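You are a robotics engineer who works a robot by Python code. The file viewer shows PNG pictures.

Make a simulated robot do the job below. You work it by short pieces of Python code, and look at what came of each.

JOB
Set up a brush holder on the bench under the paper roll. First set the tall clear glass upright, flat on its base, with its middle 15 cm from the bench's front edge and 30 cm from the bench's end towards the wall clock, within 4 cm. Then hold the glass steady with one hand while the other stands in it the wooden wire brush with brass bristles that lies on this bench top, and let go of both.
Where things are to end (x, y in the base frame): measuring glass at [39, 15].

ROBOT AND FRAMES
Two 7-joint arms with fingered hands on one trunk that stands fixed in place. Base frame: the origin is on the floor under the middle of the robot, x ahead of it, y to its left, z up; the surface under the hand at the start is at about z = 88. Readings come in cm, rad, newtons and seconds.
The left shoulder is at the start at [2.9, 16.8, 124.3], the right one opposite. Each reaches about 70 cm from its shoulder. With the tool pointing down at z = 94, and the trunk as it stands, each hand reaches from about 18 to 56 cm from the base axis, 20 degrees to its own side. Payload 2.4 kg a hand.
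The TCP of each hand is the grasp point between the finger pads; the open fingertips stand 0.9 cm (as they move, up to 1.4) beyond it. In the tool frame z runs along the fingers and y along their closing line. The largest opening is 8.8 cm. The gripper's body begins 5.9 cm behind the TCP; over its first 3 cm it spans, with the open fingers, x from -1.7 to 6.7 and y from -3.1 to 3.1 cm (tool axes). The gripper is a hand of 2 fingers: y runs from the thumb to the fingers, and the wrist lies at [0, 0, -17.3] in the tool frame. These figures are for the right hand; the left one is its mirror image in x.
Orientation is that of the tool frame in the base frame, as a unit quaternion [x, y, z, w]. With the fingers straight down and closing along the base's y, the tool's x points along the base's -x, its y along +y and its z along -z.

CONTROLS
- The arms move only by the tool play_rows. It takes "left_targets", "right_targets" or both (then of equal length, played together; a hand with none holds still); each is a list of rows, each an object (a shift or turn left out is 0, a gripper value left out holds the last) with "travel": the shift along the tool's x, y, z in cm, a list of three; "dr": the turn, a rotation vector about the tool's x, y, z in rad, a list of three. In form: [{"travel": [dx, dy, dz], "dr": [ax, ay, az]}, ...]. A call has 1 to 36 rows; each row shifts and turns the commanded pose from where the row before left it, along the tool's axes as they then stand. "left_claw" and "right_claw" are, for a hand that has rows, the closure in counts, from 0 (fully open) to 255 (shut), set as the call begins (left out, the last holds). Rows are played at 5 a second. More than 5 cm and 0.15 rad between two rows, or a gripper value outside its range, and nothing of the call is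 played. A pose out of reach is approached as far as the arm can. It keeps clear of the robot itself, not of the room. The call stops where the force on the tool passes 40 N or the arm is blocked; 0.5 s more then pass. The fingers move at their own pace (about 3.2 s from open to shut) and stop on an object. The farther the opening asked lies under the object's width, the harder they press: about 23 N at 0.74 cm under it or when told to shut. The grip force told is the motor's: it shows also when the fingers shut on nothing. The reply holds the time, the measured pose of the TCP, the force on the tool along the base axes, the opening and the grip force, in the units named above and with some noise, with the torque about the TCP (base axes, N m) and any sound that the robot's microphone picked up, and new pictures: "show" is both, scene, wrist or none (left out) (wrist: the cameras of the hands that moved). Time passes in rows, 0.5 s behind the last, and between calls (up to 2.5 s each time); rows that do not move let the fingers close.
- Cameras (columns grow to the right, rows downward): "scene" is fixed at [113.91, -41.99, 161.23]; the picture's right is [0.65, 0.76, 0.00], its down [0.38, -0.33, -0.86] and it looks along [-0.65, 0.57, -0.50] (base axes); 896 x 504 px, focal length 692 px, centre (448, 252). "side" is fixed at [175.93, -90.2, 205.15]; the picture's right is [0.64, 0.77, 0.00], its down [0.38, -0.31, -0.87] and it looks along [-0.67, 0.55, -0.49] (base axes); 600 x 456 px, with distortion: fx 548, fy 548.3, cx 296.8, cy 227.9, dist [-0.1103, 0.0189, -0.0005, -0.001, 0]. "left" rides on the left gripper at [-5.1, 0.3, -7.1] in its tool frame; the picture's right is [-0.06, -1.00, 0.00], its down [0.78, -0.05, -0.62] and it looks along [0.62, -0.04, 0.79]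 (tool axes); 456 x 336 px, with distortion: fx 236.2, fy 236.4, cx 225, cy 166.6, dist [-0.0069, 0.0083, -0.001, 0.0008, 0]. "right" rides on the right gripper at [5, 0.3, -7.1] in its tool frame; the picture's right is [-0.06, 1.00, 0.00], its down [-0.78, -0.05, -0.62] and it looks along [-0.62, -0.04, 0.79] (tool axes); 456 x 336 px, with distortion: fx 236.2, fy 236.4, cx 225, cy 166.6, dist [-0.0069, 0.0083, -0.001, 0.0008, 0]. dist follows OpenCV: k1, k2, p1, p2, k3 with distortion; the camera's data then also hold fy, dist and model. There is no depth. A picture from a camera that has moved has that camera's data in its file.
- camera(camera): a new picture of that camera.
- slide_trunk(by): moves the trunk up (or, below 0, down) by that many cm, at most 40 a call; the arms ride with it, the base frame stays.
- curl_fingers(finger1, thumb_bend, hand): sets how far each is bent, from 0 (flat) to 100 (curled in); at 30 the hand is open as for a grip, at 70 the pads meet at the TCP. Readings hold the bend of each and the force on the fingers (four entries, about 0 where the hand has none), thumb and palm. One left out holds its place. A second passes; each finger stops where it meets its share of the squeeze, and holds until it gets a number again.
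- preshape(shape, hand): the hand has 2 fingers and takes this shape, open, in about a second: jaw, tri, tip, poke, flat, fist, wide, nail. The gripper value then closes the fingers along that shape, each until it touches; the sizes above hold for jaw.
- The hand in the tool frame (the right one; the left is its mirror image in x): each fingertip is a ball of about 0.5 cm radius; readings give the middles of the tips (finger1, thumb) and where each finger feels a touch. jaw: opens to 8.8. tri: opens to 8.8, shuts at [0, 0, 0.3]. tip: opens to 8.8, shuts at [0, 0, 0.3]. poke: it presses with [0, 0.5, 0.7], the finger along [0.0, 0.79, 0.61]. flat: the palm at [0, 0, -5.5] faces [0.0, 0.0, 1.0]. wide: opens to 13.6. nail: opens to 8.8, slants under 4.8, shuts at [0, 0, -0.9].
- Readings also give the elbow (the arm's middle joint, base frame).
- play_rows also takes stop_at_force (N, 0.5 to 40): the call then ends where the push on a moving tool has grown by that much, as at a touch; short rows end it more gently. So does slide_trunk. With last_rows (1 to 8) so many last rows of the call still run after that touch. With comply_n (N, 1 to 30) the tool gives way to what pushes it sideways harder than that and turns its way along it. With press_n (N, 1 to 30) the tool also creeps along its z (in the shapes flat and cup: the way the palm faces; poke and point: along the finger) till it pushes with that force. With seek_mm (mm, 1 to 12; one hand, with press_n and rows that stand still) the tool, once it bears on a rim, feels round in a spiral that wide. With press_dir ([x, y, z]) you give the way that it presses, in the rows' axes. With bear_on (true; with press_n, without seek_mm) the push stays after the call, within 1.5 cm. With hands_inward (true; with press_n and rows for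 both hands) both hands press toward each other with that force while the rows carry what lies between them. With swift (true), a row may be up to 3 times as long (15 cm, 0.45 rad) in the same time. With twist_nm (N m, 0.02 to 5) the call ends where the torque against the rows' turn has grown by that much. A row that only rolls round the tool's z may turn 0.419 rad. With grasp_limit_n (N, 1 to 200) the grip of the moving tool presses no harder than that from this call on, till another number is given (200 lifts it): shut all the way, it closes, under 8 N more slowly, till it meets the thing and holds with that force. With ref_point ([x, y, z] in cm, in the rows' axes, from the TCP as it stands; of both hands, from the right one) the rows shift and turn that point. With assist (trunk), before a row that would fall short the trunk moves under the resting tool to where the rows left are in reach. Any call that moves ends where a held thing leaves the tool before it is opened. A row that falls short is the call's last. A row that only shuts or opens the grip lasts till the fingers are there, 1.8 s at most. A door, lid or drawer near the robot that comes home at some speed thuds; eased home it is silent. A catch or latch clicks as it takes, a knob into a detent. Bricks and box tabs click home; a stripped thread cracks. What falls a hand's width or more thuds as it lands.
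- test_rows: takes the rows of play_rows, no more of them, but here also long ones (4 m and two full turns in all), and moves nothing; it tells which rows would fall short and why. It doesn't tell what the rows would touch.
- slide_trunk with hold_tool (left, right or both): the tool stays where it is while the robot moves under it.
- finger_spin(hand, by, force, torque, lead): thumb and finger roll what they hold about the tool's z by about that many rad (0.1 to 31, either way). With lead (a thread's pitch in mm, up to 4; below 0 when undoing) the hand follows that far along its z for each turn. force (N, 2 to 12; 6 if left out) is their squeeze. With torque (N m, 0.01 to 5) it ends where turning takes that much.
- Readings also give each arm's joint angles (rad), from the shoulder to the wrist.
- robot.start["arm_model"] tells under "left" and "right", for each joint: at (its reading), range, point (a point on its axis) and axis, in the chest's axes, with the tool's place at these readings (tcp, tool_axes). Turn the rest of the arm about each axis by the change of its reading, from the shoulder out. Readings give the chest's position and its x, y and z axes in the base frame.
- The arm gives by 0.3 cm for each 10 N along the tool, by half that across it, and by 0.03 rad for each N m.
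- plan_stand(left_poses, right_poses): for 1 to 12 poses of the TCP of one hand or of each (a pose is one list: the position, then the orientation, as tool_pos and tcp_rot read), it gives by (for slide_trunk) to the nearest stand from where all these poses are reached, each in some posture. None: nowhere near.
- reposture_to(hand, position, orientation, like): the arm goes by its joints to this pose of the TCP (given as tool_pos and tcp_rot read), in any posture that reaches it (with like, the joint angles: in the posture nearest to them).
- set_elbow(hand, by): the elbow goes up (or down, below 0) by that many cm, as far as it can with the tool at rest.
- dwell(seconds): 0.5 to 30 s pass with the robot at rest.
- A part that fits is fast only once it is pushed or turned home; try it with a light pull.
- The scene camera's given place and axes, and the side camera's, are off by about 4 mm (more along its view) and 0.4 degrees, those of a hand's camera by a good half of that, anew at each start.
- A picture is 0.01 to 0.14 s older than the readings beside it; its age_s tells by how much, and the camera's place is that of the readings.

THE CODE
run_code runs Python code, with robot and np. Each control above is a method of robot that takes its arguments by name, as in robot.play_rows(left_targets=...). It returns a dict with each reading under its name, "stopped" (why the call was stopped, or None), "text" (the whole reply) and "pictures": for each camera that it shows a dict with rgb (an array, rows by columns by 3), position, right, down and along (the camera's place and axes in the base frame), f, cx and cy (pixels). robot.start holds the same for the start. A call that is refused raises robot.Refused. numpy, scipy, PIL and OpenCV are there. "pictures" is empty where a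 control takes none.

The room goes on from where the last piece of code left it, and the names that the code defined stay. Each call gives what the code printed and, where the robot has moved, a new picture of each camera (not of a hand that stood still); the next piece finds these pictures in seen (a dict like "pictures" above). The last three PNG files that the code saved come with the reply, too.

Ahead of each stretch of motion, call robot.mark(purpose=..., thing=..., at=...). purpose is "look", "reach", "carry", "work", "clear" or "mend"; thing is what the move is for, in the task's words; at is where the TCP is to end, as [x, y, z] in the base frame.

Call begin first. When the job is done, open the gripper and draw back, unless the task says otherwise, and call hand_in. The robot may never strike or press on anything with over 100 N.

Request:
begin()

```text
The code runs in /workdir/runs/start0.
time_s: 0.0
left_tool_pos: [26.34, 39.29, 116.51]
left_tcp_rot: [-0.001, 1.0, 0.0, -0.001]
left_ft_force: [0.9, -0.2, -0.5]
left_ft_torque: [0.0, 0.0, 0.0]
left_opening: 8.78
left_grasp_force: 0.1
left_shape: jaw
left_bend: [30.0, 30.0]
left_finger forces: [0.1, 0.0, 0.0, 0.0, 0.0, 0.0]
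left_fingertips: [[0.02, 4.9, 0.3], [0.1, -4.98, 0.31]]
left_joint angles: [-0.492, 1.463, 0.981, 1.969, 1.658, -2.018, 1.913]
left_elbow: [3.94, 44.02, 122.84]
right_tool_pos: [35.69, 2.51, 110.43]
right_tcp_rot: [0.0, 1.0, -0.001, 0.0]
right_ft_force: [-0.6, 0.2, 0.4]
right_ft_torque: [0.03, 0.05, -0.02]
right_opening: 8.8
right_grasp_force: 0.0
right_shape: jaw
right_bend: [30.0, 30.0]
right_finger forces: [0.0, 0.1, 0.0, 0.0, 0.0, 0.0]
right_fingertips: [[0.0, 4.87, 0.41], [0.03, -4.88, 0.25]]
right_joint angles: [1.318, 0.206, -1.096, 1.742, 1.332, -2.012, -0.159]
right_elbow: [29.14, -19.87, 117.76]
trunk travel left (down, up): [-47.2, 37.8]
chest position: [1.24, 0.16, 124.39]
chest axes: [[0.9992, 0.0003, -0.0403], [-0.0004, 1.0, -0.0017], [0.0403, 0.0017, 0.9992]]
at 0 s; pictures: scene, right, left, side
```

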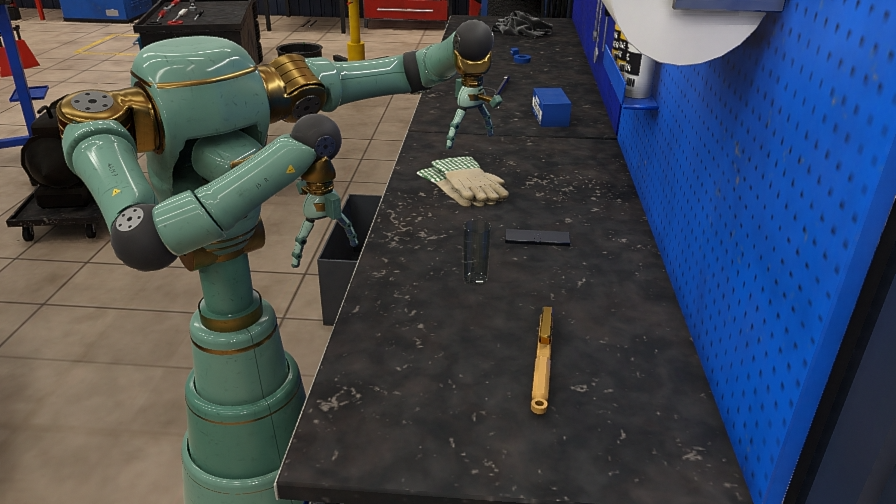

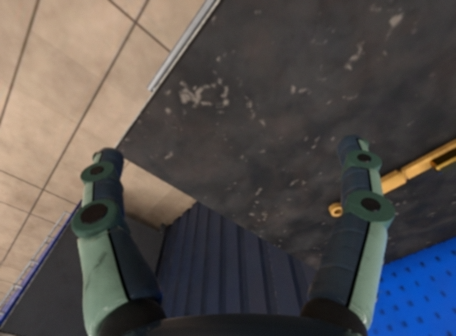

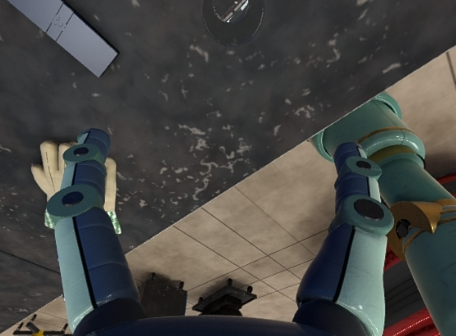

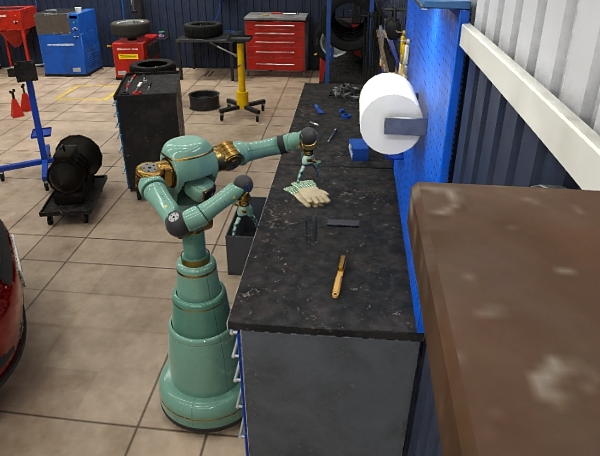

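```python
from PIL import Image
import cv2, json
S=robot.start
print(S.keys())
P=S['pictures']
for k,v in P.items():
    print(k,{a:(b if a!='rgb' else b.shape) for a,b in v.items()})
print(S['arm_model'])
def crop(pic,box,scale,name):
    im=Image.fromarray(pic['rgb']).crop(box)
    im=im.resize((int(im.width*scale),int(im.height*scale)),Image.BICUBIC); im.save(name)
crop(P['scene'],(420,190,600,310),6,'a.png')
crop(P['scene'],(490,290,600,430),6,'b.png')
crop(P['side'],(270,190,390,310),7,'c.png')
```

```text
dict_keys(['stopped', 'text', 'time_s', 'left_tool_pos', 'left_tcp_rot', 'left_ft_force', 'left_ft_torque', 'left_opening', 'left_grasp_force', 'left_shape', 'left_bend', 'left_finger forces', 'left_fingertips', 'left_joint angles', 'left_elbow', 'right_tool_pos', 'right_tcp_rot', 'right_ft_force', 'right_ft_torque', 'right_opening', 'right_grasp_force', 'right_shape', 'right_bend', 'right_finger forces', 'right_fingertips', 'right_joint angles', 'right_elbow', 'trunk travel left (down, up)', 'chest position', 'chest axes', 'pictures', 'arm_model'])
scene {'position': array([113.91, -41.99, 161.23]), 'right': array([0.6548, 0.7558, 0.    ]), 'down': array([ 0.3797, -0.3289, -0.8647]), 'along': array([-0.6535,  0.5662, -0.5023]), 'f': 692.4, 'cx': 448.0, 'cy': 252.0, 'age_s': 0.028, 'rgb': (504, 896, 3)}
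right {'position': array([ 30.8 ,   2.91, 117.59]), 'right': array([ 0.0599,  0.9982, -0.0016]), 'down': array([ 0.7851, -0.0462,  0.6176]), 'along': array([ 0.6165, -0.0383, -0.7864]), 'f': 236.2, 'cx': 225.0, 'cy': 166.6, 'fy': 236.4, 'dist': array([-0.0069,  0.0083, -0.001 ,  0.0008,  0.    ]), 'model': 'radial', 'age_s': 0.038, 'rgb': (336, 456, 3)}
left {'position': array([ 31.41,  39.58, 123.73]), 'right': array([ 0.0633, -0.998 , -0.0016]), 'down': array([-0.7829, -0.0507,  0.62  ]), 'along': array([-0.6189, -0.0379, -0.7846]), 'f': 236.2, 'cx': 225.0, 'cy': 166.6, 'fy': 236.4, 'dist': array([-0.0069,  0.0083, -0.001 ,  0.0008,  0.    ]), 'model': 'radial', 'age_s': 0.044, 'rgb': (336, 456, 3)}
side {'position': array([175.93, -90.2 , 205.15]), 'right': array([0.6353, 0.7723, 0.    ]), 'down': array([ 0.3808, -0.3133, -0.87  ]), 'along': array([-0.6718,  0.5527, -0.4931]), 'f': 548.0, 'cx': 296.8, 'cy': 227.9, 'fy': 548.3, 'dist': array([-0.1103,  0.0189, -0.0005, -0.001 ,  0.    ]), 'model': 'radial', 'age_s': 0.017, 'rgb': (456, 600, 3)}
{'left': {'at': [-0.49271, 1.46171, 0.98053, 1.96925, 1.65824, -2.01778, 1.91306], 'range': [[-1.15192, 2.96706], [-0.40143, 2.56563], [-2.56563, 2.56563], [0.03491, 2.51327], [-2.86234, 2.86234], [-2.00713, 2.00713], [-3.00197, 3.00197]], 'point': [[1.65, 10.16, 0.05], [1.65, 16.57, 0.06], [1.24, 24.64, -0.71], [2.68, 43.7, -1.21], [10.12, 43.89, 2.78], [24.22, 38.75, 10.71], [24.46, 38.77, 5.21]], 'axis': [[0.0001, -1.0, -0.0017], [0.8824, 0.0009, -0.4705], [0.0513, -0.9942, 0.0943], [0.4728, -0.059, -0.8792], [-0.8307, 0.3031, -0.467], [-0.3342, -0.9423, -0.0172], [-0.0424, -0.0032, 0.9991]], 'slides': [False, False, False, False, False, False, False], 'tcp': [24.96, 38.8, -6.59], 'tool_axes': [[-0.9991, -0.001, -0.0424], [-0.0011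, 1.0, 0.0031], [0.0424, 0.0032, -0.9991]]}, 'right': {'at': [1.3172, 0.2056, -1.09624, 1.74131, 1.33238, -2.01254, -0.15935], 'range': [[-1.15192, 2.96706], [-0.40143, 2.56563], [-2.56563, 2.56563], [0.03491, 2.51327], [-2.86234, 2.86234], [-2.00713, 2.00713], [-3.00197, 3.00197]], 'point': [[1.65, -10.58, 0.01], [1.65, -16.99, 0.0], [9.35, -18.64, -1.97], [28.09, -20.11, -5.48], [31.79, -13.13, -2.48], [33.89, 2.01, 4.89], [34.13, 2.02, -0.6]], 'axis': [[0.0001, -1.0, -0.0017], [-0.2482, 0.0016, -0.9687], [0.9483, -0.2036, -0.2434], [0.1305, -0.4489, 0.884], [0.1242, 0.892, 0.4346], [0.9866, -0.1576, 0.0415], [0.0423, 0.0015, -0.9991]], 'slides': [False, False, False, False, False, False, False], 'tcp': [34.63, 2.04, -12.4], 'tool_axes': [[-0.9991, -0.0012, -0.0423], [-0.0012, 1.0, 0.0015], [0.0423, 0.0015, -0.9991]]}}
at 0 s; pictures: a.png, b.png, c.png
```

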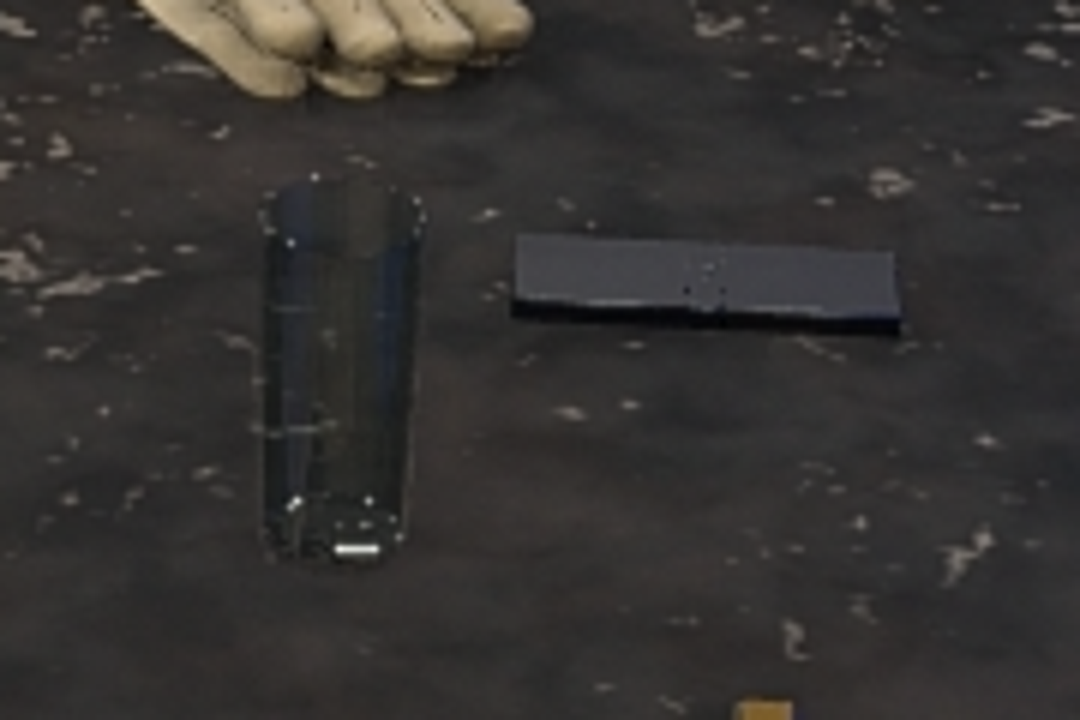

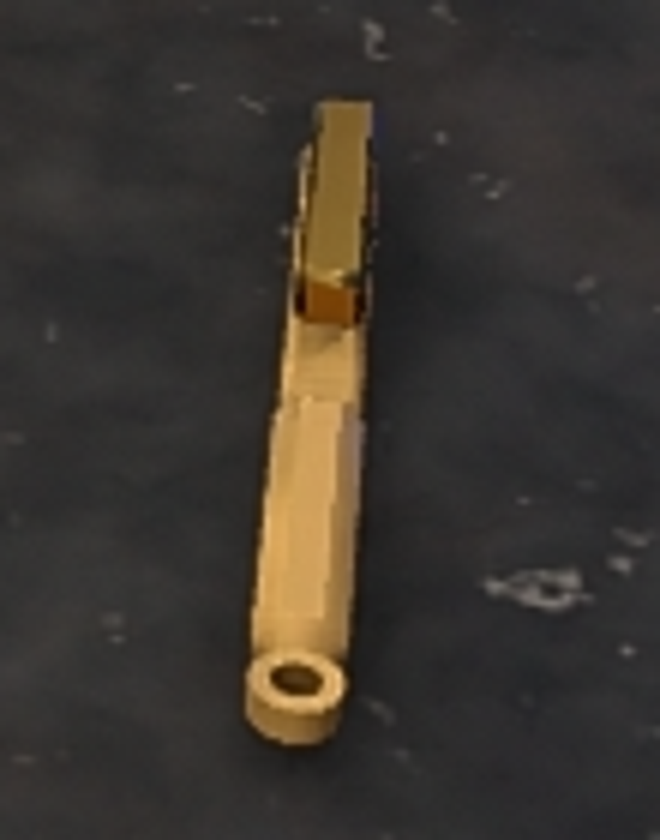

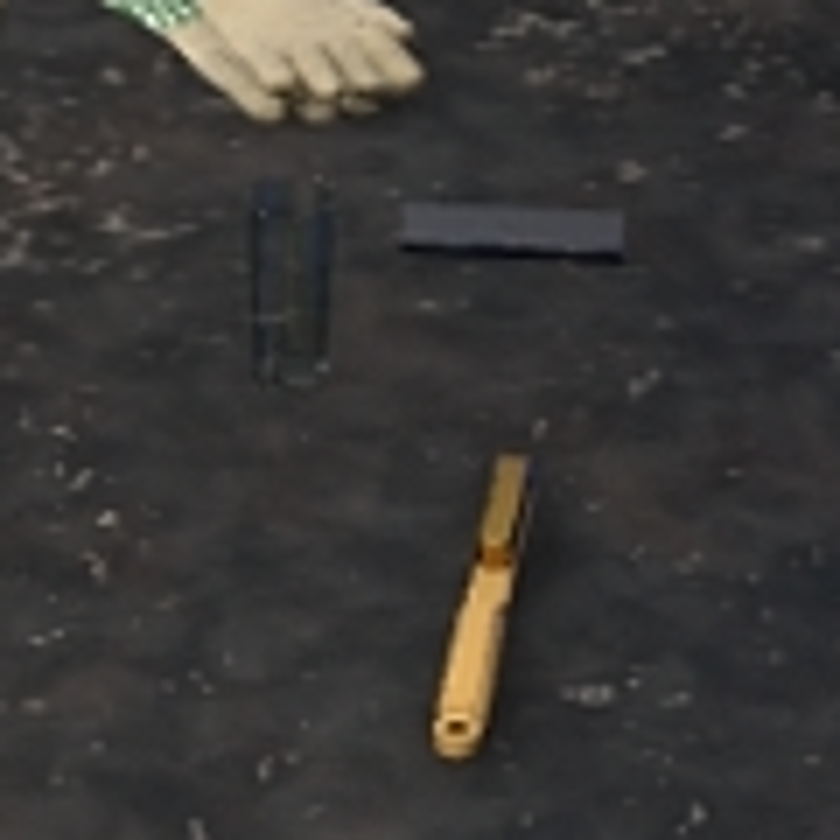

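```python
from scipy.spatial.transform import Rotation as R
def ray(pic,u,v):
    f=pic['f']; fy=pic.get('fy',f)
    if 'dist' in pic:
        K=np.array([[f,0,pic['cx']],[0,fy,pic['cy']],[0,0,1]])
        x,y=cv2.undistortPoints(np.array([[[u,v]]],float),K,np.array(pic['dist'],float))[0,0]
    else:
        x,y=(u-pic['cx'])/f,(v-pic['cy'])/fy
    d=np.array(pic['right'])*x+np.array(pic['down'])*y+np.array(pic['along'])
    return np.array(pic['position'],float),d/np.linalg.norm(d)
def onz(pic,u,v,z):
    o,d=ray(pic,u,v); return o+d*(z-o[2])/d[2]
def proj(pic,p):
    p=np.atleast_2d(np.array(p,float))-pic['position']
    c=np.stack([p@pic['right'],p@pic['down'],p@pic['along']],1)
    f=pic['f']; fy=pic.get('fy',f)
    K=np.array([[f,0,pic['cx']],[0,fy,pic['cy']],[0,0,1]])
    uv,_=cv2.projectPoints(c,np.zeros(3),np.zeros(3),K,np.array(pic.get('dist',np.zeros(5)),float))
    return uv[:,0,:]
def tri(rs):
    A=np.zeros((3,3));b=np.zeros(3)
    for o,d in rs:
        M=np.eye(3)-np.outer(d,d);A+=M;b+=M@o
    p=np.linalg.solve(A,b)
    return p,[float(np.linalg.norm(np.cross(p-o,d))) for o,d in rs]
np.set_printoptions(precision=2,suppress=True)
sc=P['scene'];sd=P['side'];L=P['left'];Rr=P['right']
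print('glass base',onz(sc,420+333/6,190+530/6,88), onz(sd,270+292/7,190+370/7,88))
for n,uv in dict(front1=(278,490),front2=(385,195),endback=(750,503),back=(617,140),tip=(490+345/6,290+150/6),ring=(490+296/6,290+700/6),b1=(505,243),b2=(570,246)).items():
    print(n,onz(sc,*uv,88))
print(proj(sc,[39,15,88]),proj(sd,[39,15,88]))
crop(L,(0,0,456,336),2.5,'a.png')
crop(Rr,(0,0,456,336),2.5,'b.png')
crop(L,(180,0,290,70),9,'c.png')
```

```text
glass base [30.03 37.88 88.  ] [29.93 37.91 88.  ]
front1 [ 51.28 -17.48  88.  ]
front2 [-12.52  47.1   88.  ]
endback [93.24 27.73 88.  ]
back [  1.75 120.44  88.  ]
tip [47.75 39.3  88.  ]
ring [63.12 20.39 88.  ]
b1 [23.76 52.36 88.  ]
b2 [33.78 61.94 88.  ]
[[412.92 346.67]] [[281.66 272.22]]
at 0 s; pictures: a.png, b.png, c.png
```

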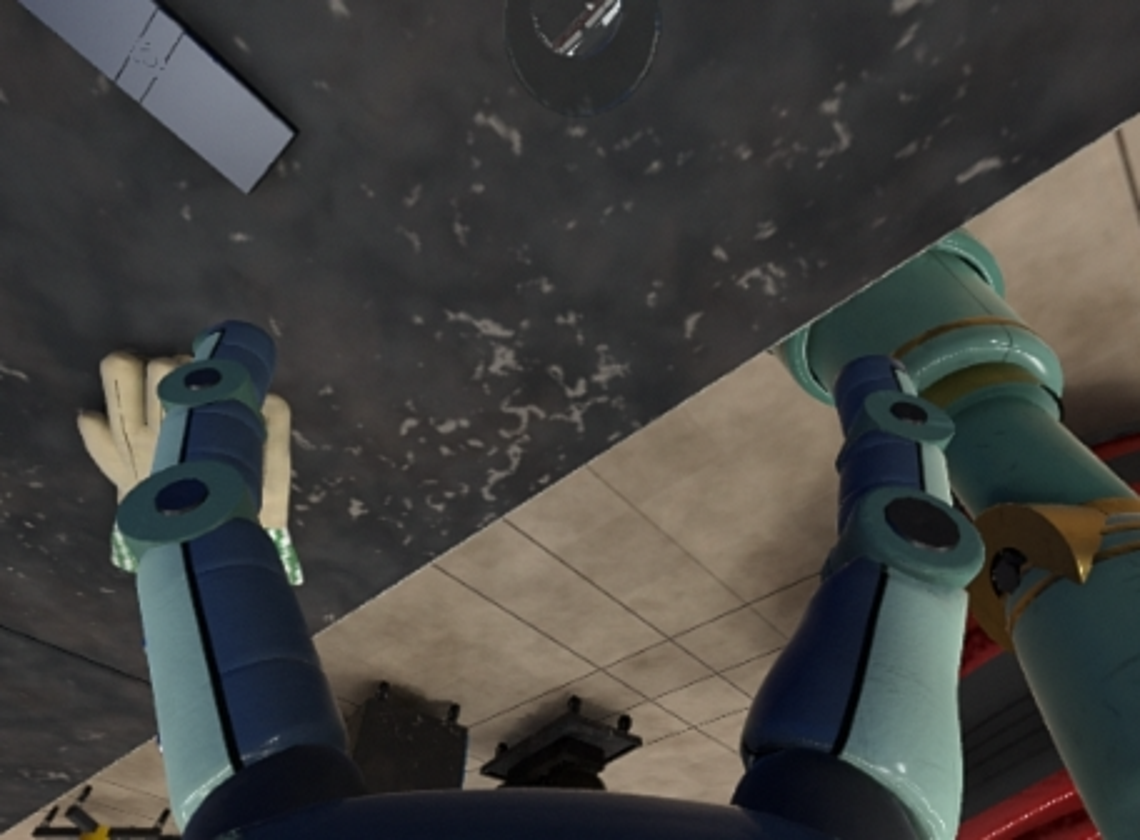

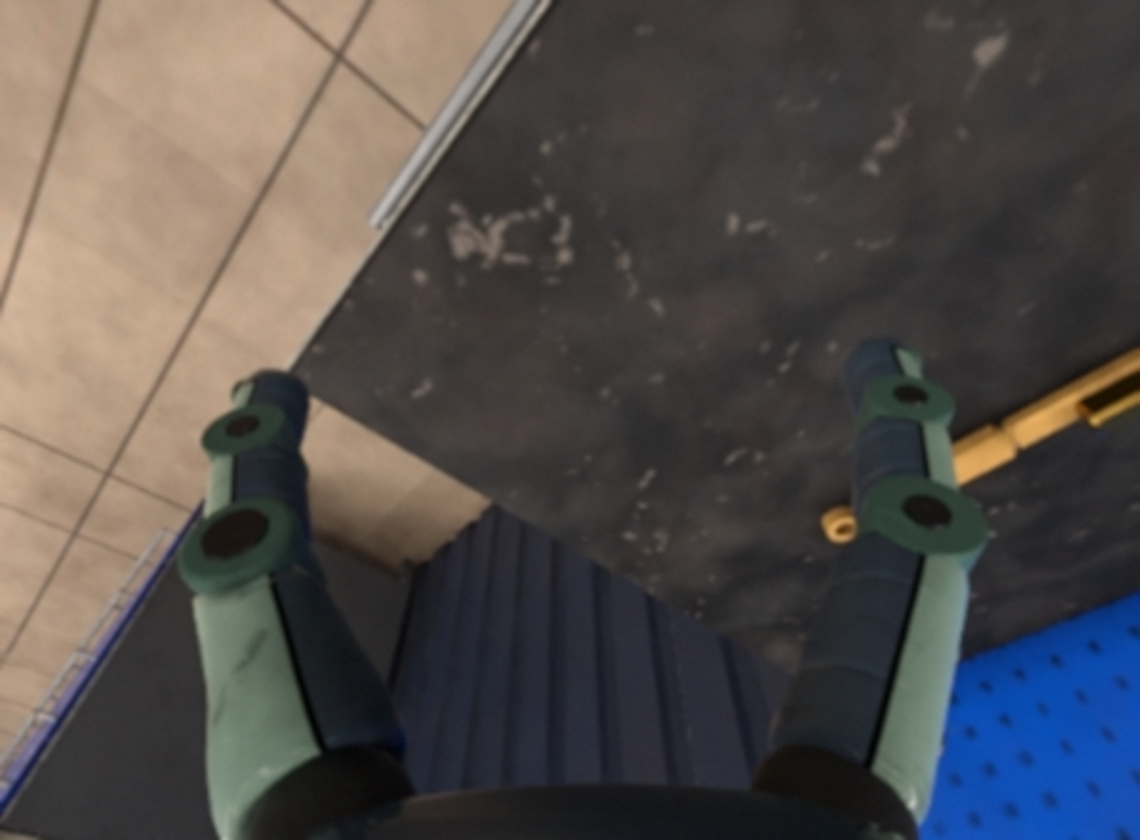

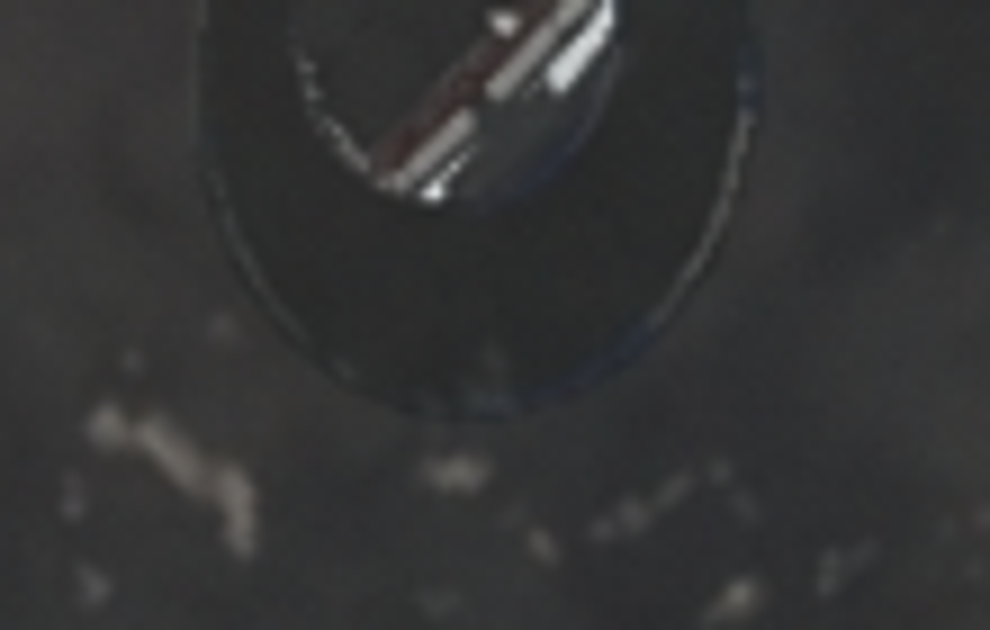

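```python
def avgpic(cam,n=6):
    ps=[robot.camera(camera=cam)['pictures'][cam] for _ in range(n)]
    p=dict(ps[-1]); p['rgb']=np.mean([q['rgb'].astype(float) for q in ps],0).round().astype(np.uint8)
    for k in ('position','right','down','along'): p[k]=np.mean([q[k] for q in ps],0)
    return p
sc=avgpic('scene');sd=avgpic('side');L=avgpic('left');Rr=avgpic('right')
sc0,sd0,L0,R0=sc,sd,L,Rr
from PIL import ImageDraw
def view(pic,box,scale,name,curves=(),gain=1.0,gamma=1.0):
    a=(255*np.clip(pic['rgb']/255*gain,0,1)**gamma).astype(np.uint8)
    im=Image.fromarray(a).crop(box)
    im=im.resize((int(im.width*scale),int(im.height*scale)),Image.BICUBIC)
    d=ImageDraw.Draw(im)
    for c in curves:
        uv=(proj(pic,c)+0.5-np.array(box[:2]))*scale
        for u,v in uv: d.ellipse((u-1.5,v-1.5,u+1.5,v+1.5),fill=(255,0,0))
    im.save(name)
def circ(c,r,n=24):
    t=np.linspace(0,2*np.pi,n,endpoint=False)
    return np.array(c)+np.stack([r*np.cos(t),r*np.sin(t),0*t],1)
print(tri([ray(sc,420+343/6-.5,190+215/6-.5),ray(L,233,10)]))
print(tri([ray(sc,420+333/6-.5,190+530/6-.5),ray(L,230.5,2)]))
cs=[circ([30,37.9,88],2.4),circ([30,37.9,100],2.55)]
view(sc,(445,205,510,295),11,'a.png',cs,2)
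view(L,(180,0,290,70),9,'b.png',cs,2)
view(Rr,(310,120,456,240),7,'c.png')
```

```text
(array([29.3 , 38.72, 99.25]), [0.12583530943595245, 0.12583530943596116])
(array([29.15, 38.74, 87.33]), [0.117498577673145, 0.11749857767316456])
at 0 s; pictures: a.png, b.png, c.png
```

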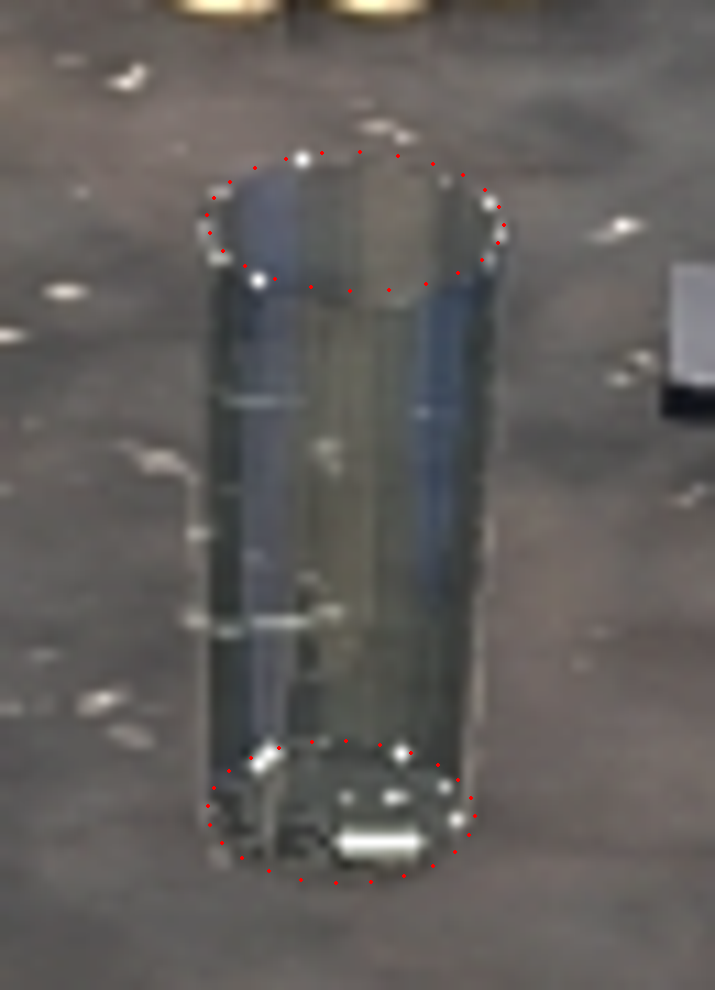

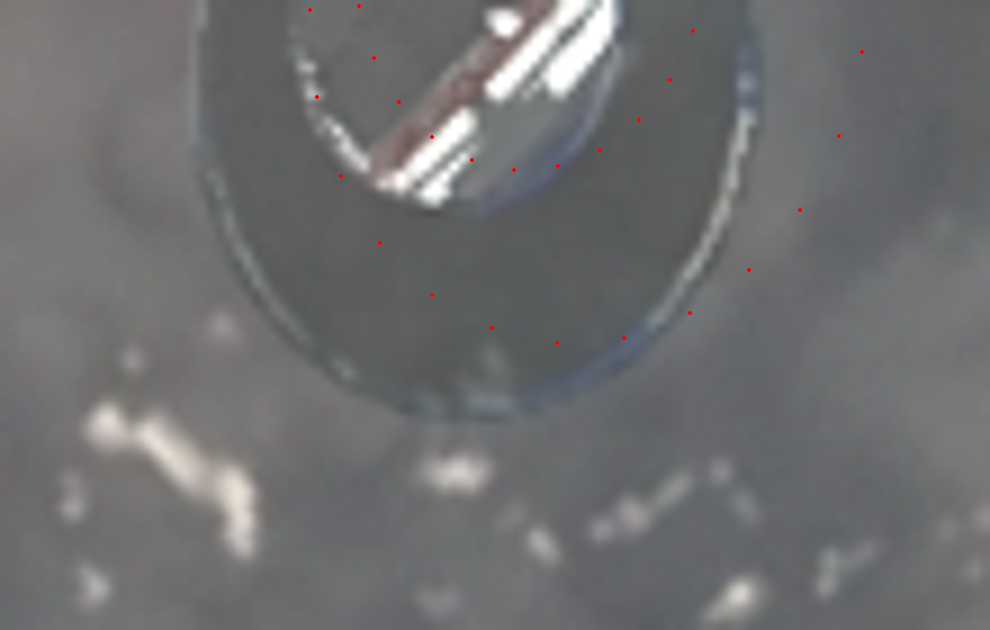

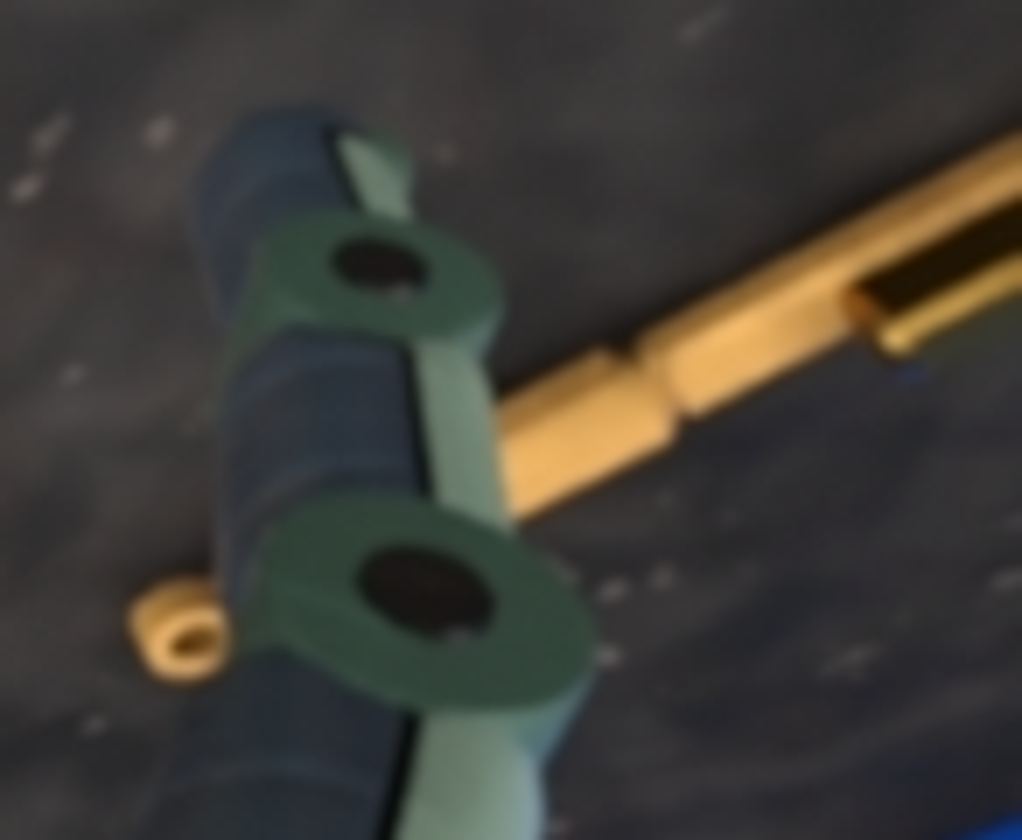

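```python
def top(pic,z,x0,x1,y0,y1,res=0.1):
    xs=np.arange(x0,x1,res);ys=np.arange(y1,y0,-res)
    X,Y=np.meshgrid(xs,ys)
    pts=np.stack([X.ravel(),Y.ravel(),np.full(X.size,z)],1)
    p=pts-pic['position']
    c=np.stack([p@pic['right'],p@pic['down'],p@pic['along']],1)
    x=c[:,0]/c[:,2];y=c[:,1]/c[:,2]
    k1,k2,p1,p2,k3=pic.get('dist',np.zeros(5)); r2=x*x+y*y
    s=1+k1*r2+k2*r2*r2
    xd=x*s+2*p1*x*y+p2*(r2+2*x*x); yd=y*s+p1*(r2+2*y*y)+2*p2*x*y
    u=pic['f']*xd+pic['cx']; v=pic.get('fy',pic['f'])*yd+pic['cy']
    u[c[:,2]<=0]=-10
    return cv2.remap(pic['rgb'],u.reshape(X.shape).astype(np.float32),v.reshape(X.shape).astype(np.float32),cv2.INTER_CUBIC)
ims=[top(p,87.5,0,75,-20,65,0.15) for p in (sc,L,Rr)]
Image.fromarray(np.clip(np.hstack(ims)*1.6,0,255).astype(np.uint8)).save('a.png')
print('ring hole',tri([ray(sc,490+297/6-.5,290+679/6-.5),ray(Rr,310+191/7-.5,120+643/7-.5)]))
print('bristle near top',tri([ray(sc,490+331/6-.5,290+280/6-.5),ray(Rr,310+892/7-.5,120+345/7-.5)]))
print('bristle near base',tri([ray(sc,490+329/6-.5,290+324/6-.5),ray(Rr,310+855/7-.5,120+305/7-.5)]))
print('handle end',tri([ray(sc,490+320/6-.5,290+402/6-.5),ray(Rr,310+650/7-.5,120+398/7-.5)]))
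print('spot',tri([ray(sc,338,402),ray(Rr,470/2.5,240/2.5)]))
view(sc,(260,360,460,504),5,'b.png',[],1.5)
```

```text
ring hole (array([63.52, 20.13, 89.68]), [0.43292439162718616, 0.43292439162718205])
bristle near top (array([53.86, 31.76, 90.78]), [0.32819988777940584, 0.32819988777940173])
bristle near base (array([53.89, 31.88, 89.31]), [0.44365261531909045, 0.44365261531910055])
handle end (array([56.29, 28.75, 89.43]), [0.271688760784367, 0.2716887607843536])
spot (array([42.22, -2.42, 88.1 ]), [0.1978930784664754, 0.19789307846645995])
at 0 s; pictures: a.png, b.png
```

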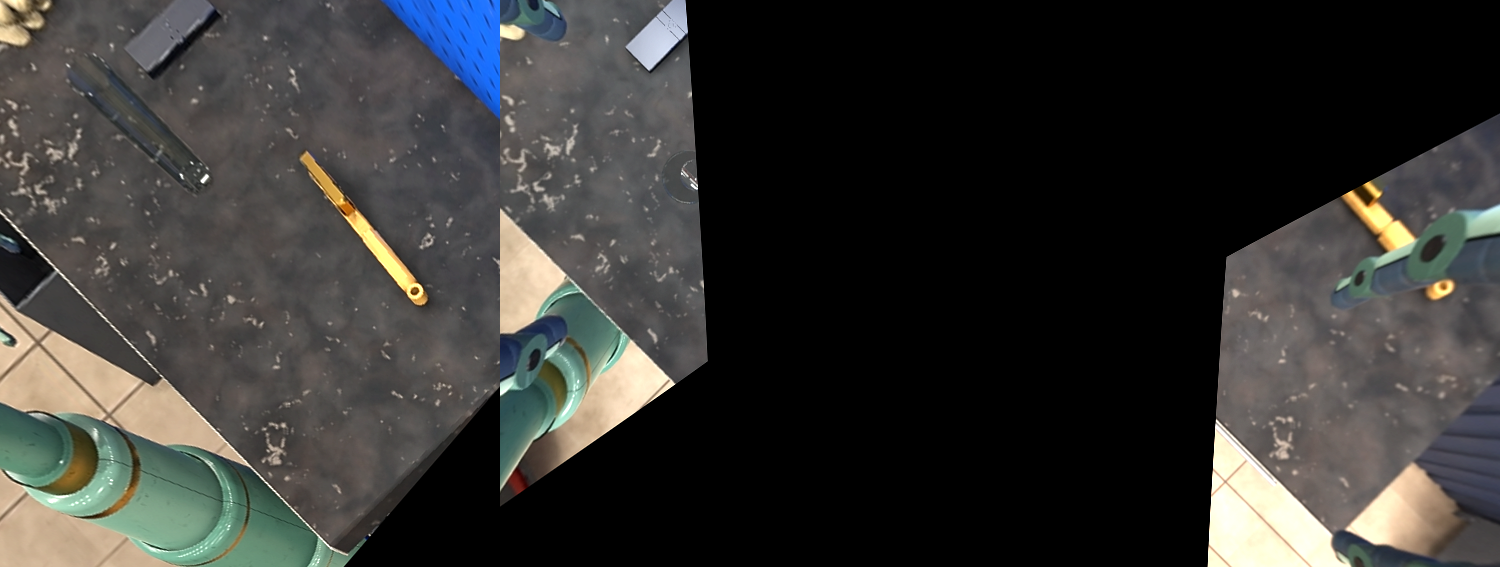

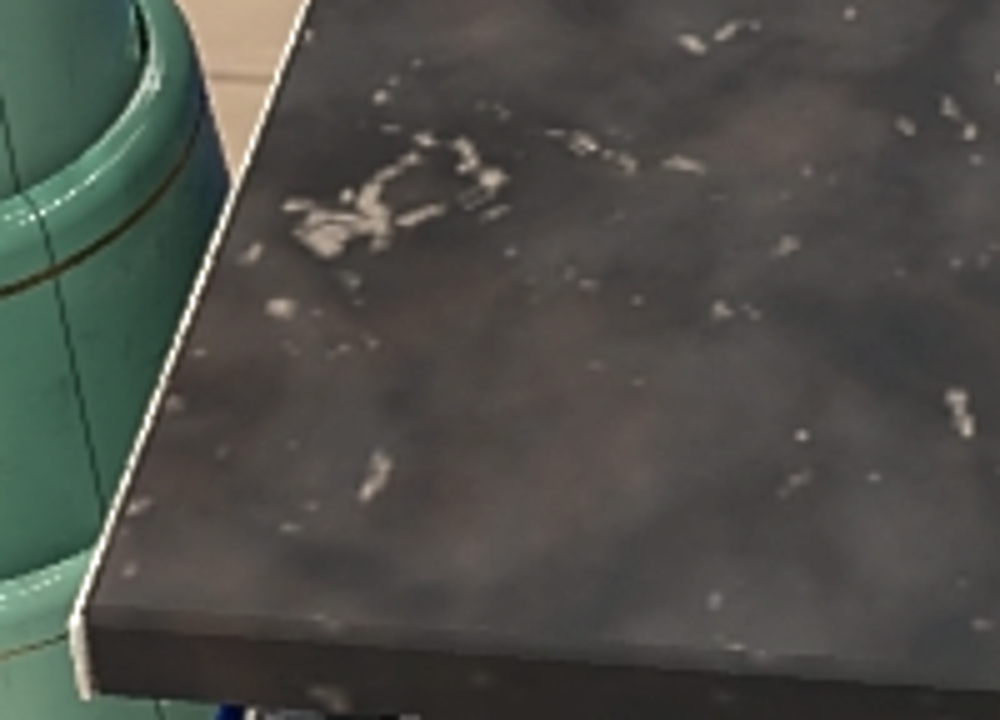

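```python
from scipy.optimize import least_squares
def matches(pa,pb,z,x0,x1,y0,y1,res=0.1,w=25,s=22,step=30,thr=0.7):
    A=top(pa,z,x0,x1,y0,y1,res);B=top(pb,z,x0,x1,y0,y1,res)
    ga=cv2.GaussianBlur(A.mean(2).astype(np.float32),(0,0),1.5);gb=cv2.GaussianBlur(B.mean(2).astype(np.float32),(0,0),1.5)
    out=[]
    for i in range(w+s,ga.shape[0]-w-s,step):
        for j in range(w+s,ga.shape[1]-w-s,step):
            t=gb[i-w:i+w+1,j-w:j+w+1]; tb=B[i-w:i+w+1,j-w:j+w+1].astype(float); ta=A[i-w:i+w+1,j-w:j+w+1].astype(float)
            if t.min()<15 or t.std()<3 or t.mean()>80: continue
            if (np.ptp(tb,axis=2)>28).sum()>10 or (np.ptp(ta,axis=2)>28).sum()>10: continue
            m=cv2.matchTemplate(ga[i-w-s:i+w+s+1,j-w-s:j+w+s+1],t,cv2.TM_CCOEFF_NORMED)
            _,mx,_,(dj,di)=cv2.minMaxLoc(m)
            if mx<thr or di in(0,2*s) or dj in (0,2*s): continue
            pB=np.array([x0+j*res,y1-i*res,z]);pA=pB+np.array([(dj-s)*res,-(di-s)*res,0])
            out.append((proj(pa,pA)[0],proj(pb,pB)[0],pB,pA-pB,mx))
    return out
mL=matches(sc,L,88,-10,35,5,65);mR=matches(sc,Rr,88,28,75,-15,40)
for m in mL+mR: print(m[2],m[3],round(m[4],2))
c=onz(sc,275.5,484,88);f2=onz(sc,384,196,88);e=(f2-c)/np.linalg.norm(f2-c);n=np.array([e[1],-e[0],0]);print(c,e,c+30*e+15*n)
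```

```text
[12.7 60.3 88. ] [ 1.2 -1.4  0. ] 0.93
[15.7 60.3 88. ] [ 1.2 -1.5  0. ] 0.95
[18.7 60.3 88. ] [1.4 0.2 0. ] 0.84
[15.7 57.3 88. ] [ 1.2 -1.4  0. ] 0.82
[18.7 57.3 88. ] [ 0.4 -0.7  0. ] 0.78
[-5.3 54.3 88. ] [ 1.  -1.1  0. ] 0.96
[-2.3 54.3 88. ] [ 0.9 -1.2  0. ] 0.89
[ 0.7 54.3 88. ] [ 1.  -1.2  0. ] 0.96
[ 3.7 54.3 88. ] [ 1.1 -1.3  0. ] 0.95
[ 6.7 54.3 88. ] [ 1.1 -1.3  0. ] 0.95
[21.7 54.3 88. ] [ 0.3 -0.7  0. ] 0.8
[24.7 54.3 88. ] [1.5 0.1 0. ] 0.88
[-5.3 51.3 88. ] [ 0.9 -1.1  0. ] 0.96
[-2.3 51.3 88. ] [ 0.9 -1.1  0. ] 0.93
[ 0.7 51.3 88. ] [ 0.9 -1.2  0. ] 0.97
[ 3.7 51.3 88. ] [ 0.9 -1.2  0. ] 0.99
[ 9.7 51.3 88. ] [ 1.  -1.3  0. ] 0.72
[-5.3 48.3 88. ] [ 0.9 -1.1  0. ] 0.96
[-2.3 48.3 88. ] [ 0.9 -1.1  0. ] 0.97
[ 0.7 48.3 88. ] [ 0.8 -1.1  0. ] 0.97
[ 3.7 48.3 88. ] [ 0.8 -1.1  0. ] 0.98
[ 9.7 48.3 88. ] [ 0.9 -1.2  0. ] 0.96
[12.7 48.3 88. ] [ 0.9 -1.3  0. ] 0.89
[-5.3 45.3 88. ] [ 0.7 -1.   0. ] 0.97
[-2.3 45.3 88. ] [ 0.8 -1.1  0. ] 0.95
[ 0.7 45.3 88. ] [ 0.8 -1.1  0. ] 0.97
[ 3.7 45.3 88. ] [ 0.8 -1.1  0. ] 0.98
[ 6.7 45.3 88. ] [ 0.8 -1.2  0. ] 0.97
[ 9.7 45.3 88. ] [ 0.8 -1.2  0. ] 0.97
[12.7 45.3 88. ] [ 0.8 -1.2  0. ] 0.97
[-2.3 42.3 88. ] [ 0.7 -1.   0. ] 0.98
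[ 0.7 42.3 88. ] [ 0.7 -1.   0. ] 0.97
[ 3.7 42.3 88. ] [ 0.7 -1.   0. ] 0.97
[ 6.7 42.3 88. ] [ 0.8 -1.1  0. ] 0.98
[ 9.7 42.3 88. ] [ 0.8 -1.2  0. ] 0.98
[12.7 42.3 88. ] [ 0.8 -1.2  0. ] 0.99
[15.7 42.3 88. ] [ 0.8 -1.2  0. ] 0.95
[ 0.7 39.3 88. ] [ 0.7 -1.   0. ] 0.97
[ 3.7 39.3 88. ] [ 0.7 -1.   0. ] 0.97
[ 6.7 39.3 88. ] [ 0.7 -1.1  0. ] 0.96
[ 9.7 39.3 88. ] [ 0.7 -1.1  0. ] 0.95
[12.7 39.3 88. ] [ 0.7 -1.1  0. ] 0.97
[15.7 39.3 88. ] [ 0.7 -1.2  0. ] 0.96
[18.7 39.3 88. ] [ 0.8 -1.2  0. ] 0.95
[21.7 39.3 88. ] [ 0.7 -1.2  0. ] 0.7
[ 3.7 36.3 88. ] [ 0.6 -1.   0. ] 0.98
[ 6.7 36.3 88. ] [ 0.6 -1.   0. ] 0.97
[ 9.7 36.3 88. ] [ 0.7 -1.1  0. ] 0.96
[12.7 36.3 88. ] [ 0.7 -1.1  0. ] 0.96
[15.7 36.3 88. ] [ 0.6 -1.1  0. ] 0.97
[18.7 36.3 88. ] [ 0.7 -1.2  0. ] 0.97
[21.7 36.3 88. ] [ 0.7 -1.2  0. ] 0.96
[ 6.7 33.3 88. ] [ 0.6 -1.   0. ] 0.98
[ 9.7 33.3 88. ] [ 0.6 -1.1  0. ] 0.98
[12.7 33.3 88. ] [ 0.6 -1.1  0. ] 0.98
[15.7 33.3 88. ] [ 0.6 -1.1  0. ] 0.97
[18.7 33.3 88. ] [ 0.7 -1.2  0. ] 0.96
[21.7 33.3 88. ] [ 0.7 -1.2  0. ] 0.98
[24.7 33.3 88. ] [ 0.7 -1.2  0. ] 0.84
[ 9.7 30.3 88. ] [ 0.5 -1.   0. ] 0.99
[12.7 30.3 88. ] [ 0.5 -1.   0. ] 0.98
[15.7 30.3 88. ] [ 0.5 -1.1  0. ] 0.97
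[18.7 30.3 88. ] [ 0.5 -1.1  0. ] 0.97
[21.7 30.3 88. ] [ 0.6 -1.1  0. ] 0.97
[24.7 30.3 88. ] [ 0.6 -1.1  0. ] 0.96
[12.7 27.3 88. ] [ 0.5 -1.   0. ] 0.98
[15.7 27.3 88. ] [ 0.5 -1.   0. ] 0.96
[18.7 27.3 88. ] [ 0.5 -1.1  0. ] 0.96
[21.7 27.3 88. ] [ 0.5 -1.1  0. ] 0.96
[24.7 27.3 88. ] [ 0.5 -1.1  0. ] 0.97
[15.7 24.3 88. ] [ 0.4 -1.   0. ] 0.98
[18.7 24.3 88. ] [ 0.4 -1.   0. ] 0.98
[21.7 24.3 88. ] [ 0.4 -1.1  0. ] 0.98
[24.7 24.3 88. ] [ 0.5 -1.1  0. ] 0.98
[27.7 24.3 88. ] [ 0.5 -1.1  0. ] 0.98
[15.7 21.3 88. ] [ 0.2 -1.1  0. ] 0.91
[18.7 21.3 88. ] [ 0.3 -1.   0. ] 0.97
[21.7 21.3 88. ] [ 0.4 -1.1  0. ] 0.98
[24.7 21.3 88. ] [ 0.4 -1.1  0. ] 0.97
[27.7 21.3 88. ] [ 0.5 -1.1  0. ] 0.97
[12.7 18.3 88. ] [-1.   0.1  0. ] 0.9
[15.7 18.3 88. ] [ 0.3 -1.2  0. ] 0.79
[18.7 18.3 88. ] [ 0.2 -1.   0. ] 0.83
[21.7 18.3 88. ] [ 0.3 -1.   0. ] 0.97
[24.7 18.3 88. ] [ 0.4 -1.1  0. ] 0.96
[27.7 18.3 88. ] [ 0.4 -1.1  0. ] 0.97
[24.7 15.3 88. ] [ 0.3 -1.   0. ] 0.99
[27.7 15.3 88. ] [ 0.3 -1.1  0. ] 0.97
[62.7 35.3 88. ] [ 0.6 -1.4  0. ] 0.94
[65.7 35.3 88. ] [ 0.7 -1.4  0. ] 0.92
[47.7 29.3 88. ] [ 0.2 -1.2  0. ] 0.93
[41.7 26.3 88. ] [ 0.1 -1.2  0. ] 0.98
[44.7 26.3 88. ] [ 0.2 -1.2  0. ] 0.98
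[47.7 26.3 88. ] [ 0.3 -1.2  0. ] 0.95
[50.7 26.3 88. ] [ 0.2 -1.2  0. ] 0.8
[41.7 23.3 88. ] [ 0.1 -1.2  0. ] 0.99
[44.7 23.3 88. ] [ 0.  -1.2  0. ] 0.93
[47.7 23.3 88. ] [ 0.2 -1.3  0. ] 0.84
[38.7 20.3 88. ] [-0.1 -1.1  0. ] 0.89
[41.7 20.3 88. ] [ 0.1 -1.1  0. ] 0.89
[44.7 20.3 88. ] [ 0.  -1.2  0. ] 0.94
[47.7 20.3 88. ] [ 0.2 -1.2  0. ] 0.72
[56.7 20.3 88. ] [ 0.4 -0.4  0. ] 0.73
[38.7 17.3 88. ] [-0.1 -1.1  0. ] 0.9
[41.7 17.3 88. ] [ 0.  -1.1  0. ] 0.88
[44.7 17.3 88. ] [ 0.  -1.1  0. ] 0.97
[47.7 17.3 88. ] [ 0.1 -1.2  0. ] 0.93
[50.7 17.3 88. ] [ 0.1 -1.2  0. ] 0.92
[53.7 17.3 88. ] [ 0.  -1.2  0. ] 0.72
[56.7 17.3 88. ] [ 0.3 -1.3  0. ] 0.92
[68.7 17.3 88. ] [ 0.7 -1.6  0. ] 0.92
[38.7 14.3 88. ] [-0.1 -1.1  0. ] 0.86
[41.7 14.3 88. ] [-0.1 -1.1  0. ] 0.91
[44.7 14.3 88. ] [-0.1 -1.1  0. ] 0.87
[47.7 14.3 88. ] [ 0.  -1.2  0. ] 0.95
[50.7 14.3 88. ] [ 0.1 -1.2  0. ] 0.97
[53.7 14.3 88. ] [ 0.1 -1.2  0. ] 0.93
[56.7 14.3 88. ] [ 0.2 -1.3  0. ] 0.95
[59.7 14.3 88. ] [ 0.2 -1.3  0. ] 0.92
[62.7 14.3 88. ] [ 0.3 -1.4  0. ] 0.94
[65.7 14.3 88. ] [ 0.7 -1.5  0. ] 0.97
[68.7 14.3 88. ] [ 0.4 -1.4  0. ] 0.95
[35.7 11.3 88. ] [-0.1 -1.1  0. ] 0.71
[41.7 11.3 88. ] [-0.1 -1.1  0. ] 0.96
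[44.7 11.3 88. ] [-0.2 -1.1  0. ] 0.94
[47.7 11.3 88. ] [ 0.1 -1.2  0. ] 0.95
[50.7 11.3 88. ] [ 0.  -1.2  0. ] 0.96
[53.7 11.3 88. ] [ 0.2 -1.3  0. ] 0.96
[56.7 11.3 88. ] [ 0.2 -1.3  0. ] 0.93
[59.7 11.3 88. ] [ 0.2 -1.3  0. ] 0.94
[62.7 11.3 88. ] [ 0.3 -1.3  0. ] 0.95
[65.7 11.3 88. ] [ 0.5 -1.3  0. ] 0.93
[68.7 11.3 88. ] [ 0.4 -1.3  0. ] 0.89
[41.7  8.3 88. ] [-0.2 -1.1  0. ] 0.96
[44.7  8.3 88. ] [-0.2 -1.2  0. ] 0.95
[47.7  8.3 88. ] [-0.1 -1.2  0. ] 0.95
[50.7  8.3 88. ] [ 0.  -1.2  0. ] 0.96
[53.7  8.3 88. ] [ 0.  -1.3  0. ] 0.96
[56.7  8.3 88. ] [ 0.2 -1.3  0. ] 0.96
[59.7  8.3 88. ] [ 0.2 -1.4  0. ] 0.95
[62.7  8.3 88. ] [ 0.2 -1.4  0. ] 0.91
[65.7  8.3 88. ] [ 0.4 -1.4  0. ] 0.92
[68.7  8.3 88. ] [ 0.3 -1.4  0. ] 0.82
[35.7  5.3 88. ] [-0.4 -1.1  0. ] 0.9
[38.7  5.3 88. ] [-0.4 -1.2  0. ] 0.92
[41.7  5.3 88. ] [-0.3 -1.2  0. ] 0.96
[44.7  5.3 88. ] [-0.2 -1.2  0. ] 0.98
[47.7  5.3 88. ] [-0.1 -1.2  0. ] 0.97
[50.7  5.3 88. ] [ 0.  -1.3  0. ] 0.95
[53.7  5.3 88. ] [ 0.  -1.3  0. ] 0.96
[56.7  5.3 88. ] [ 0.1 -1.3  0. ] 0.97
[59.7  5.3 88. ] [ 0.2 -1.4  0. ] 0.94
[62.7  5.3 88. ] [ 0.2 -1.4  0. ] 0.91
[65.7  5.3 88. ] [ 0.3 -1.4  0. ] 0.92
[68.7  5.3 88. ] [ 0.7 -1.7  0. ] 0.74
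[35.7  2.3 88. ] [-0.4 -1.   0. ] 0.96
[38.7  2.3 88. ] [-0.4 -1.2  0. ] 0.95
[41.7  2.3 88. ] [-0.4 -1.2  0. ] 0.97
[44.7  2.3 88. ] [-0.3 -1.2  0. ] 0.97
[50.7  2.3 88. ] [-0.1 -1.3  0. ] 0.96
[53.7  2.3 88. ] [ 0.  -1.3  0. ] 0.92
[56.7  2.3 88. ] [ 0.  -1.4  0. ] 0.9
[59.7  2.3 88. ] [ 0.  -1.4  0. ] 0.93
[62.7  2.3 88. ] [ 0.2 -1.5  0. ] 0.98
[65.7  2.3 88. ] [ 0.1 -1.4  0. ] 0.85
[38.7 -0.7 88. ] [-0.4 -1.1  0. ] 0.97
[41.7 -0.7 88. ] [-0.4 -1.2  0. ] 0.99
[44.7 -0.7 88. ] [-0.4 -1.2  0. ] 0.98
[56.7 -0.7 88. ] [ 0.  -1.4  0. ] 0.97
[59.7 -0.7 88. ] [ 0.  -1.4  0. ] 0.94
[62.7 -0.7 88. ] [ 0.3 -1.5  0. ] 0.89
[44.7 -3.7 88. ] [-0.5 -1.2  0. ] 0.99
[56.7 -3.7 88. ] [-0.1 -1.4  0. ] 0.91
[47.7 -6.7 88. ] [-0.3 -1.3  0. ] 0.92
[50.7 -6.7 88. ] [-0.3 -1.4  0. ] 0.97
[53.7 -6.7 88. ] [-0.3 -1.5  0. ] 0.92
[50.7 -9.7 88. ] [-0.3 -1.4  0. ] 0.83
[ 50.17 -17.24  88.  ] [-0.7   0.72  0.  ] [39.92 14.7  88.  ]
at 0 s; pictures: none, as the robot has not moved
```

```python
def adj(pic,x):
    q=dict(pic); M=np.stack([pic['right'],pic['down'],pic['along']],1)
    q['position']=pic['position']+M@x[:3]
    M2=M@R.from_rotvec(x[3:6]).as_matrix()
    q['right'],q['down'],q['along']=M2.T
    return q
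mLg=[m for m in mL if m[4]>0.945];mRg=[m for m in mR if m[4]>0.935]
def res(x):
    s_,l_,r_=adj(sc0,x[:6]),adj(L0,x[6:12]),adj(R0,x[12:18]);z=x[18]
    o=[]
    for ms,w in((mLg,l_),(mRg,r_)):
        for m in ms: o+=list((onz(s_,*m[0],z)-onz(w,*m[1],z))[:2]/0.12)
    o+=list(x[:3]/[.4,.4,.7])+list(x[3:6]/0.006)
    for k in(6,12): o+=list(x[k:k+3]/.2)+list(x[k+3:k+6]/0.004)
    o.append((z-88)/0.4)
    return o
x0=np.zeros(19);x0[18]=88
sol=least_squares(res,x0,loss='soft_l1',f_scale=2,x_scale='jac');X=sol.x
np.set_printoptions(precision=3,suppress=True)
print(X,sol.cost, np.sqrt(np.diag(np.linalg.inv(sol.jac.T@sol.jac))))
CAL=dict(scene=X[:6],left=X[6:12],right=X[12:18]);ZB=X[18]
sc,L,Rr=adj(sc0,X[:6]),adj(L0,X[6:12]),adj(R0,X[12:18])
print('ring hole',tri([ray(sc,490+297/6-.5,290+679/6-.5),ray(Rr,310+191/7-.5,120+643/7-.5)]))
print('bristle near top',tri([ray(sc,490+331/6-.5,290+280/6-.5),ray(Rr,310+892/7-.5,120+345/7-.5)]))
print('bristle near base',tri([ray(sc,490+329/6-.5,290+324/6-.5),ray(Rr,310+855/7-.5,120+305/7-.5)]))
print('handle end',tri([ray(sc,490+320/6-.5,290+402/6-.5),ray(Rr,310+650/7-.5,120+398/7-.5)]))
print('bristle far top',onz(sc,490+345/6-.5,290+101/6-.5,90.3))
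print(tri([ray(sc,420+343/6-.5,190+215/6-.5),ray(L,233,10)]))
print(tri([ray(sc,420+333/6-.5,190+530/6-.5),ray(L,230.5,2)]))
c=onz(sc,275.5,484,ZB);f2=onz(sc,384,196,ZB);e=(f2-c)/np.linalg.norm(f2-c);n=np.array([e[1],-e[0],0]);print(c,e,c+30*e+15*n)
cs=[circ([29.3,38.8,ZB],2.5),circ([29.3,38.8,ZB+12],2.55)]
view(sc,(445,205,510,295),11,'a.png',cs,2)
view(L,(180,0,290,70),9,'b.png',cs,2)
# paper roll
print('roll',tri([ray(sc,686,63),ray(sd,392,154)]))
view(sd,(330,50,480,200),6,'c.png')
```

```text
[ 0.425  0.11   0.534  0.004  0.002 -0.015  0.043 -0.227 -0.144  0.004
 -0.    -0.001 -0.076 -0.169 -0.342 -0.004 -0.003  0.    87.801] 23.585096338311086 [0.299 0.247 0.57  0.001 0.002 0.002 0.177 0.193 0.162 0.003 0.003 0.002
 0.168 0.165 0.185 0.003 0.003 0.002 0.216]
ring hole (array([63.788, 20.577, 89.864]), [0.0661841434301684, 0.0661841434301796])
bristle near top (array([54.012, 32.341, 90.871]), [0.1006981179732028, 0.1006981179732416])
bristle near base (array([54.048, 32.474, 89.398]), [0.0016032507340306226, 0.0016032507340123202])
handle end (array([56.48 , 29.293, 89.541]), [0.1860773689686764, 0.1860773689686862])
bristle far top [47.655 40.033 90.3  ]
(array([29.796, 38.812, 99.897]), [0.016159017841085005, 0.016159017841079627])
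(array([29.724, 38.881, 88.124]), [0.05575625663014025, 0.05575625663015968])
[ 50.654 -16.203  87.801] [-0.705  0.71   0.   ] [40.158 15.653 87.801]
roll (array([ 65.326,  41.619, 137.437]), [0.04739824923083616, 0.04739824923084311])
at 0 s; pictures: a.png, b.png, c.png
```

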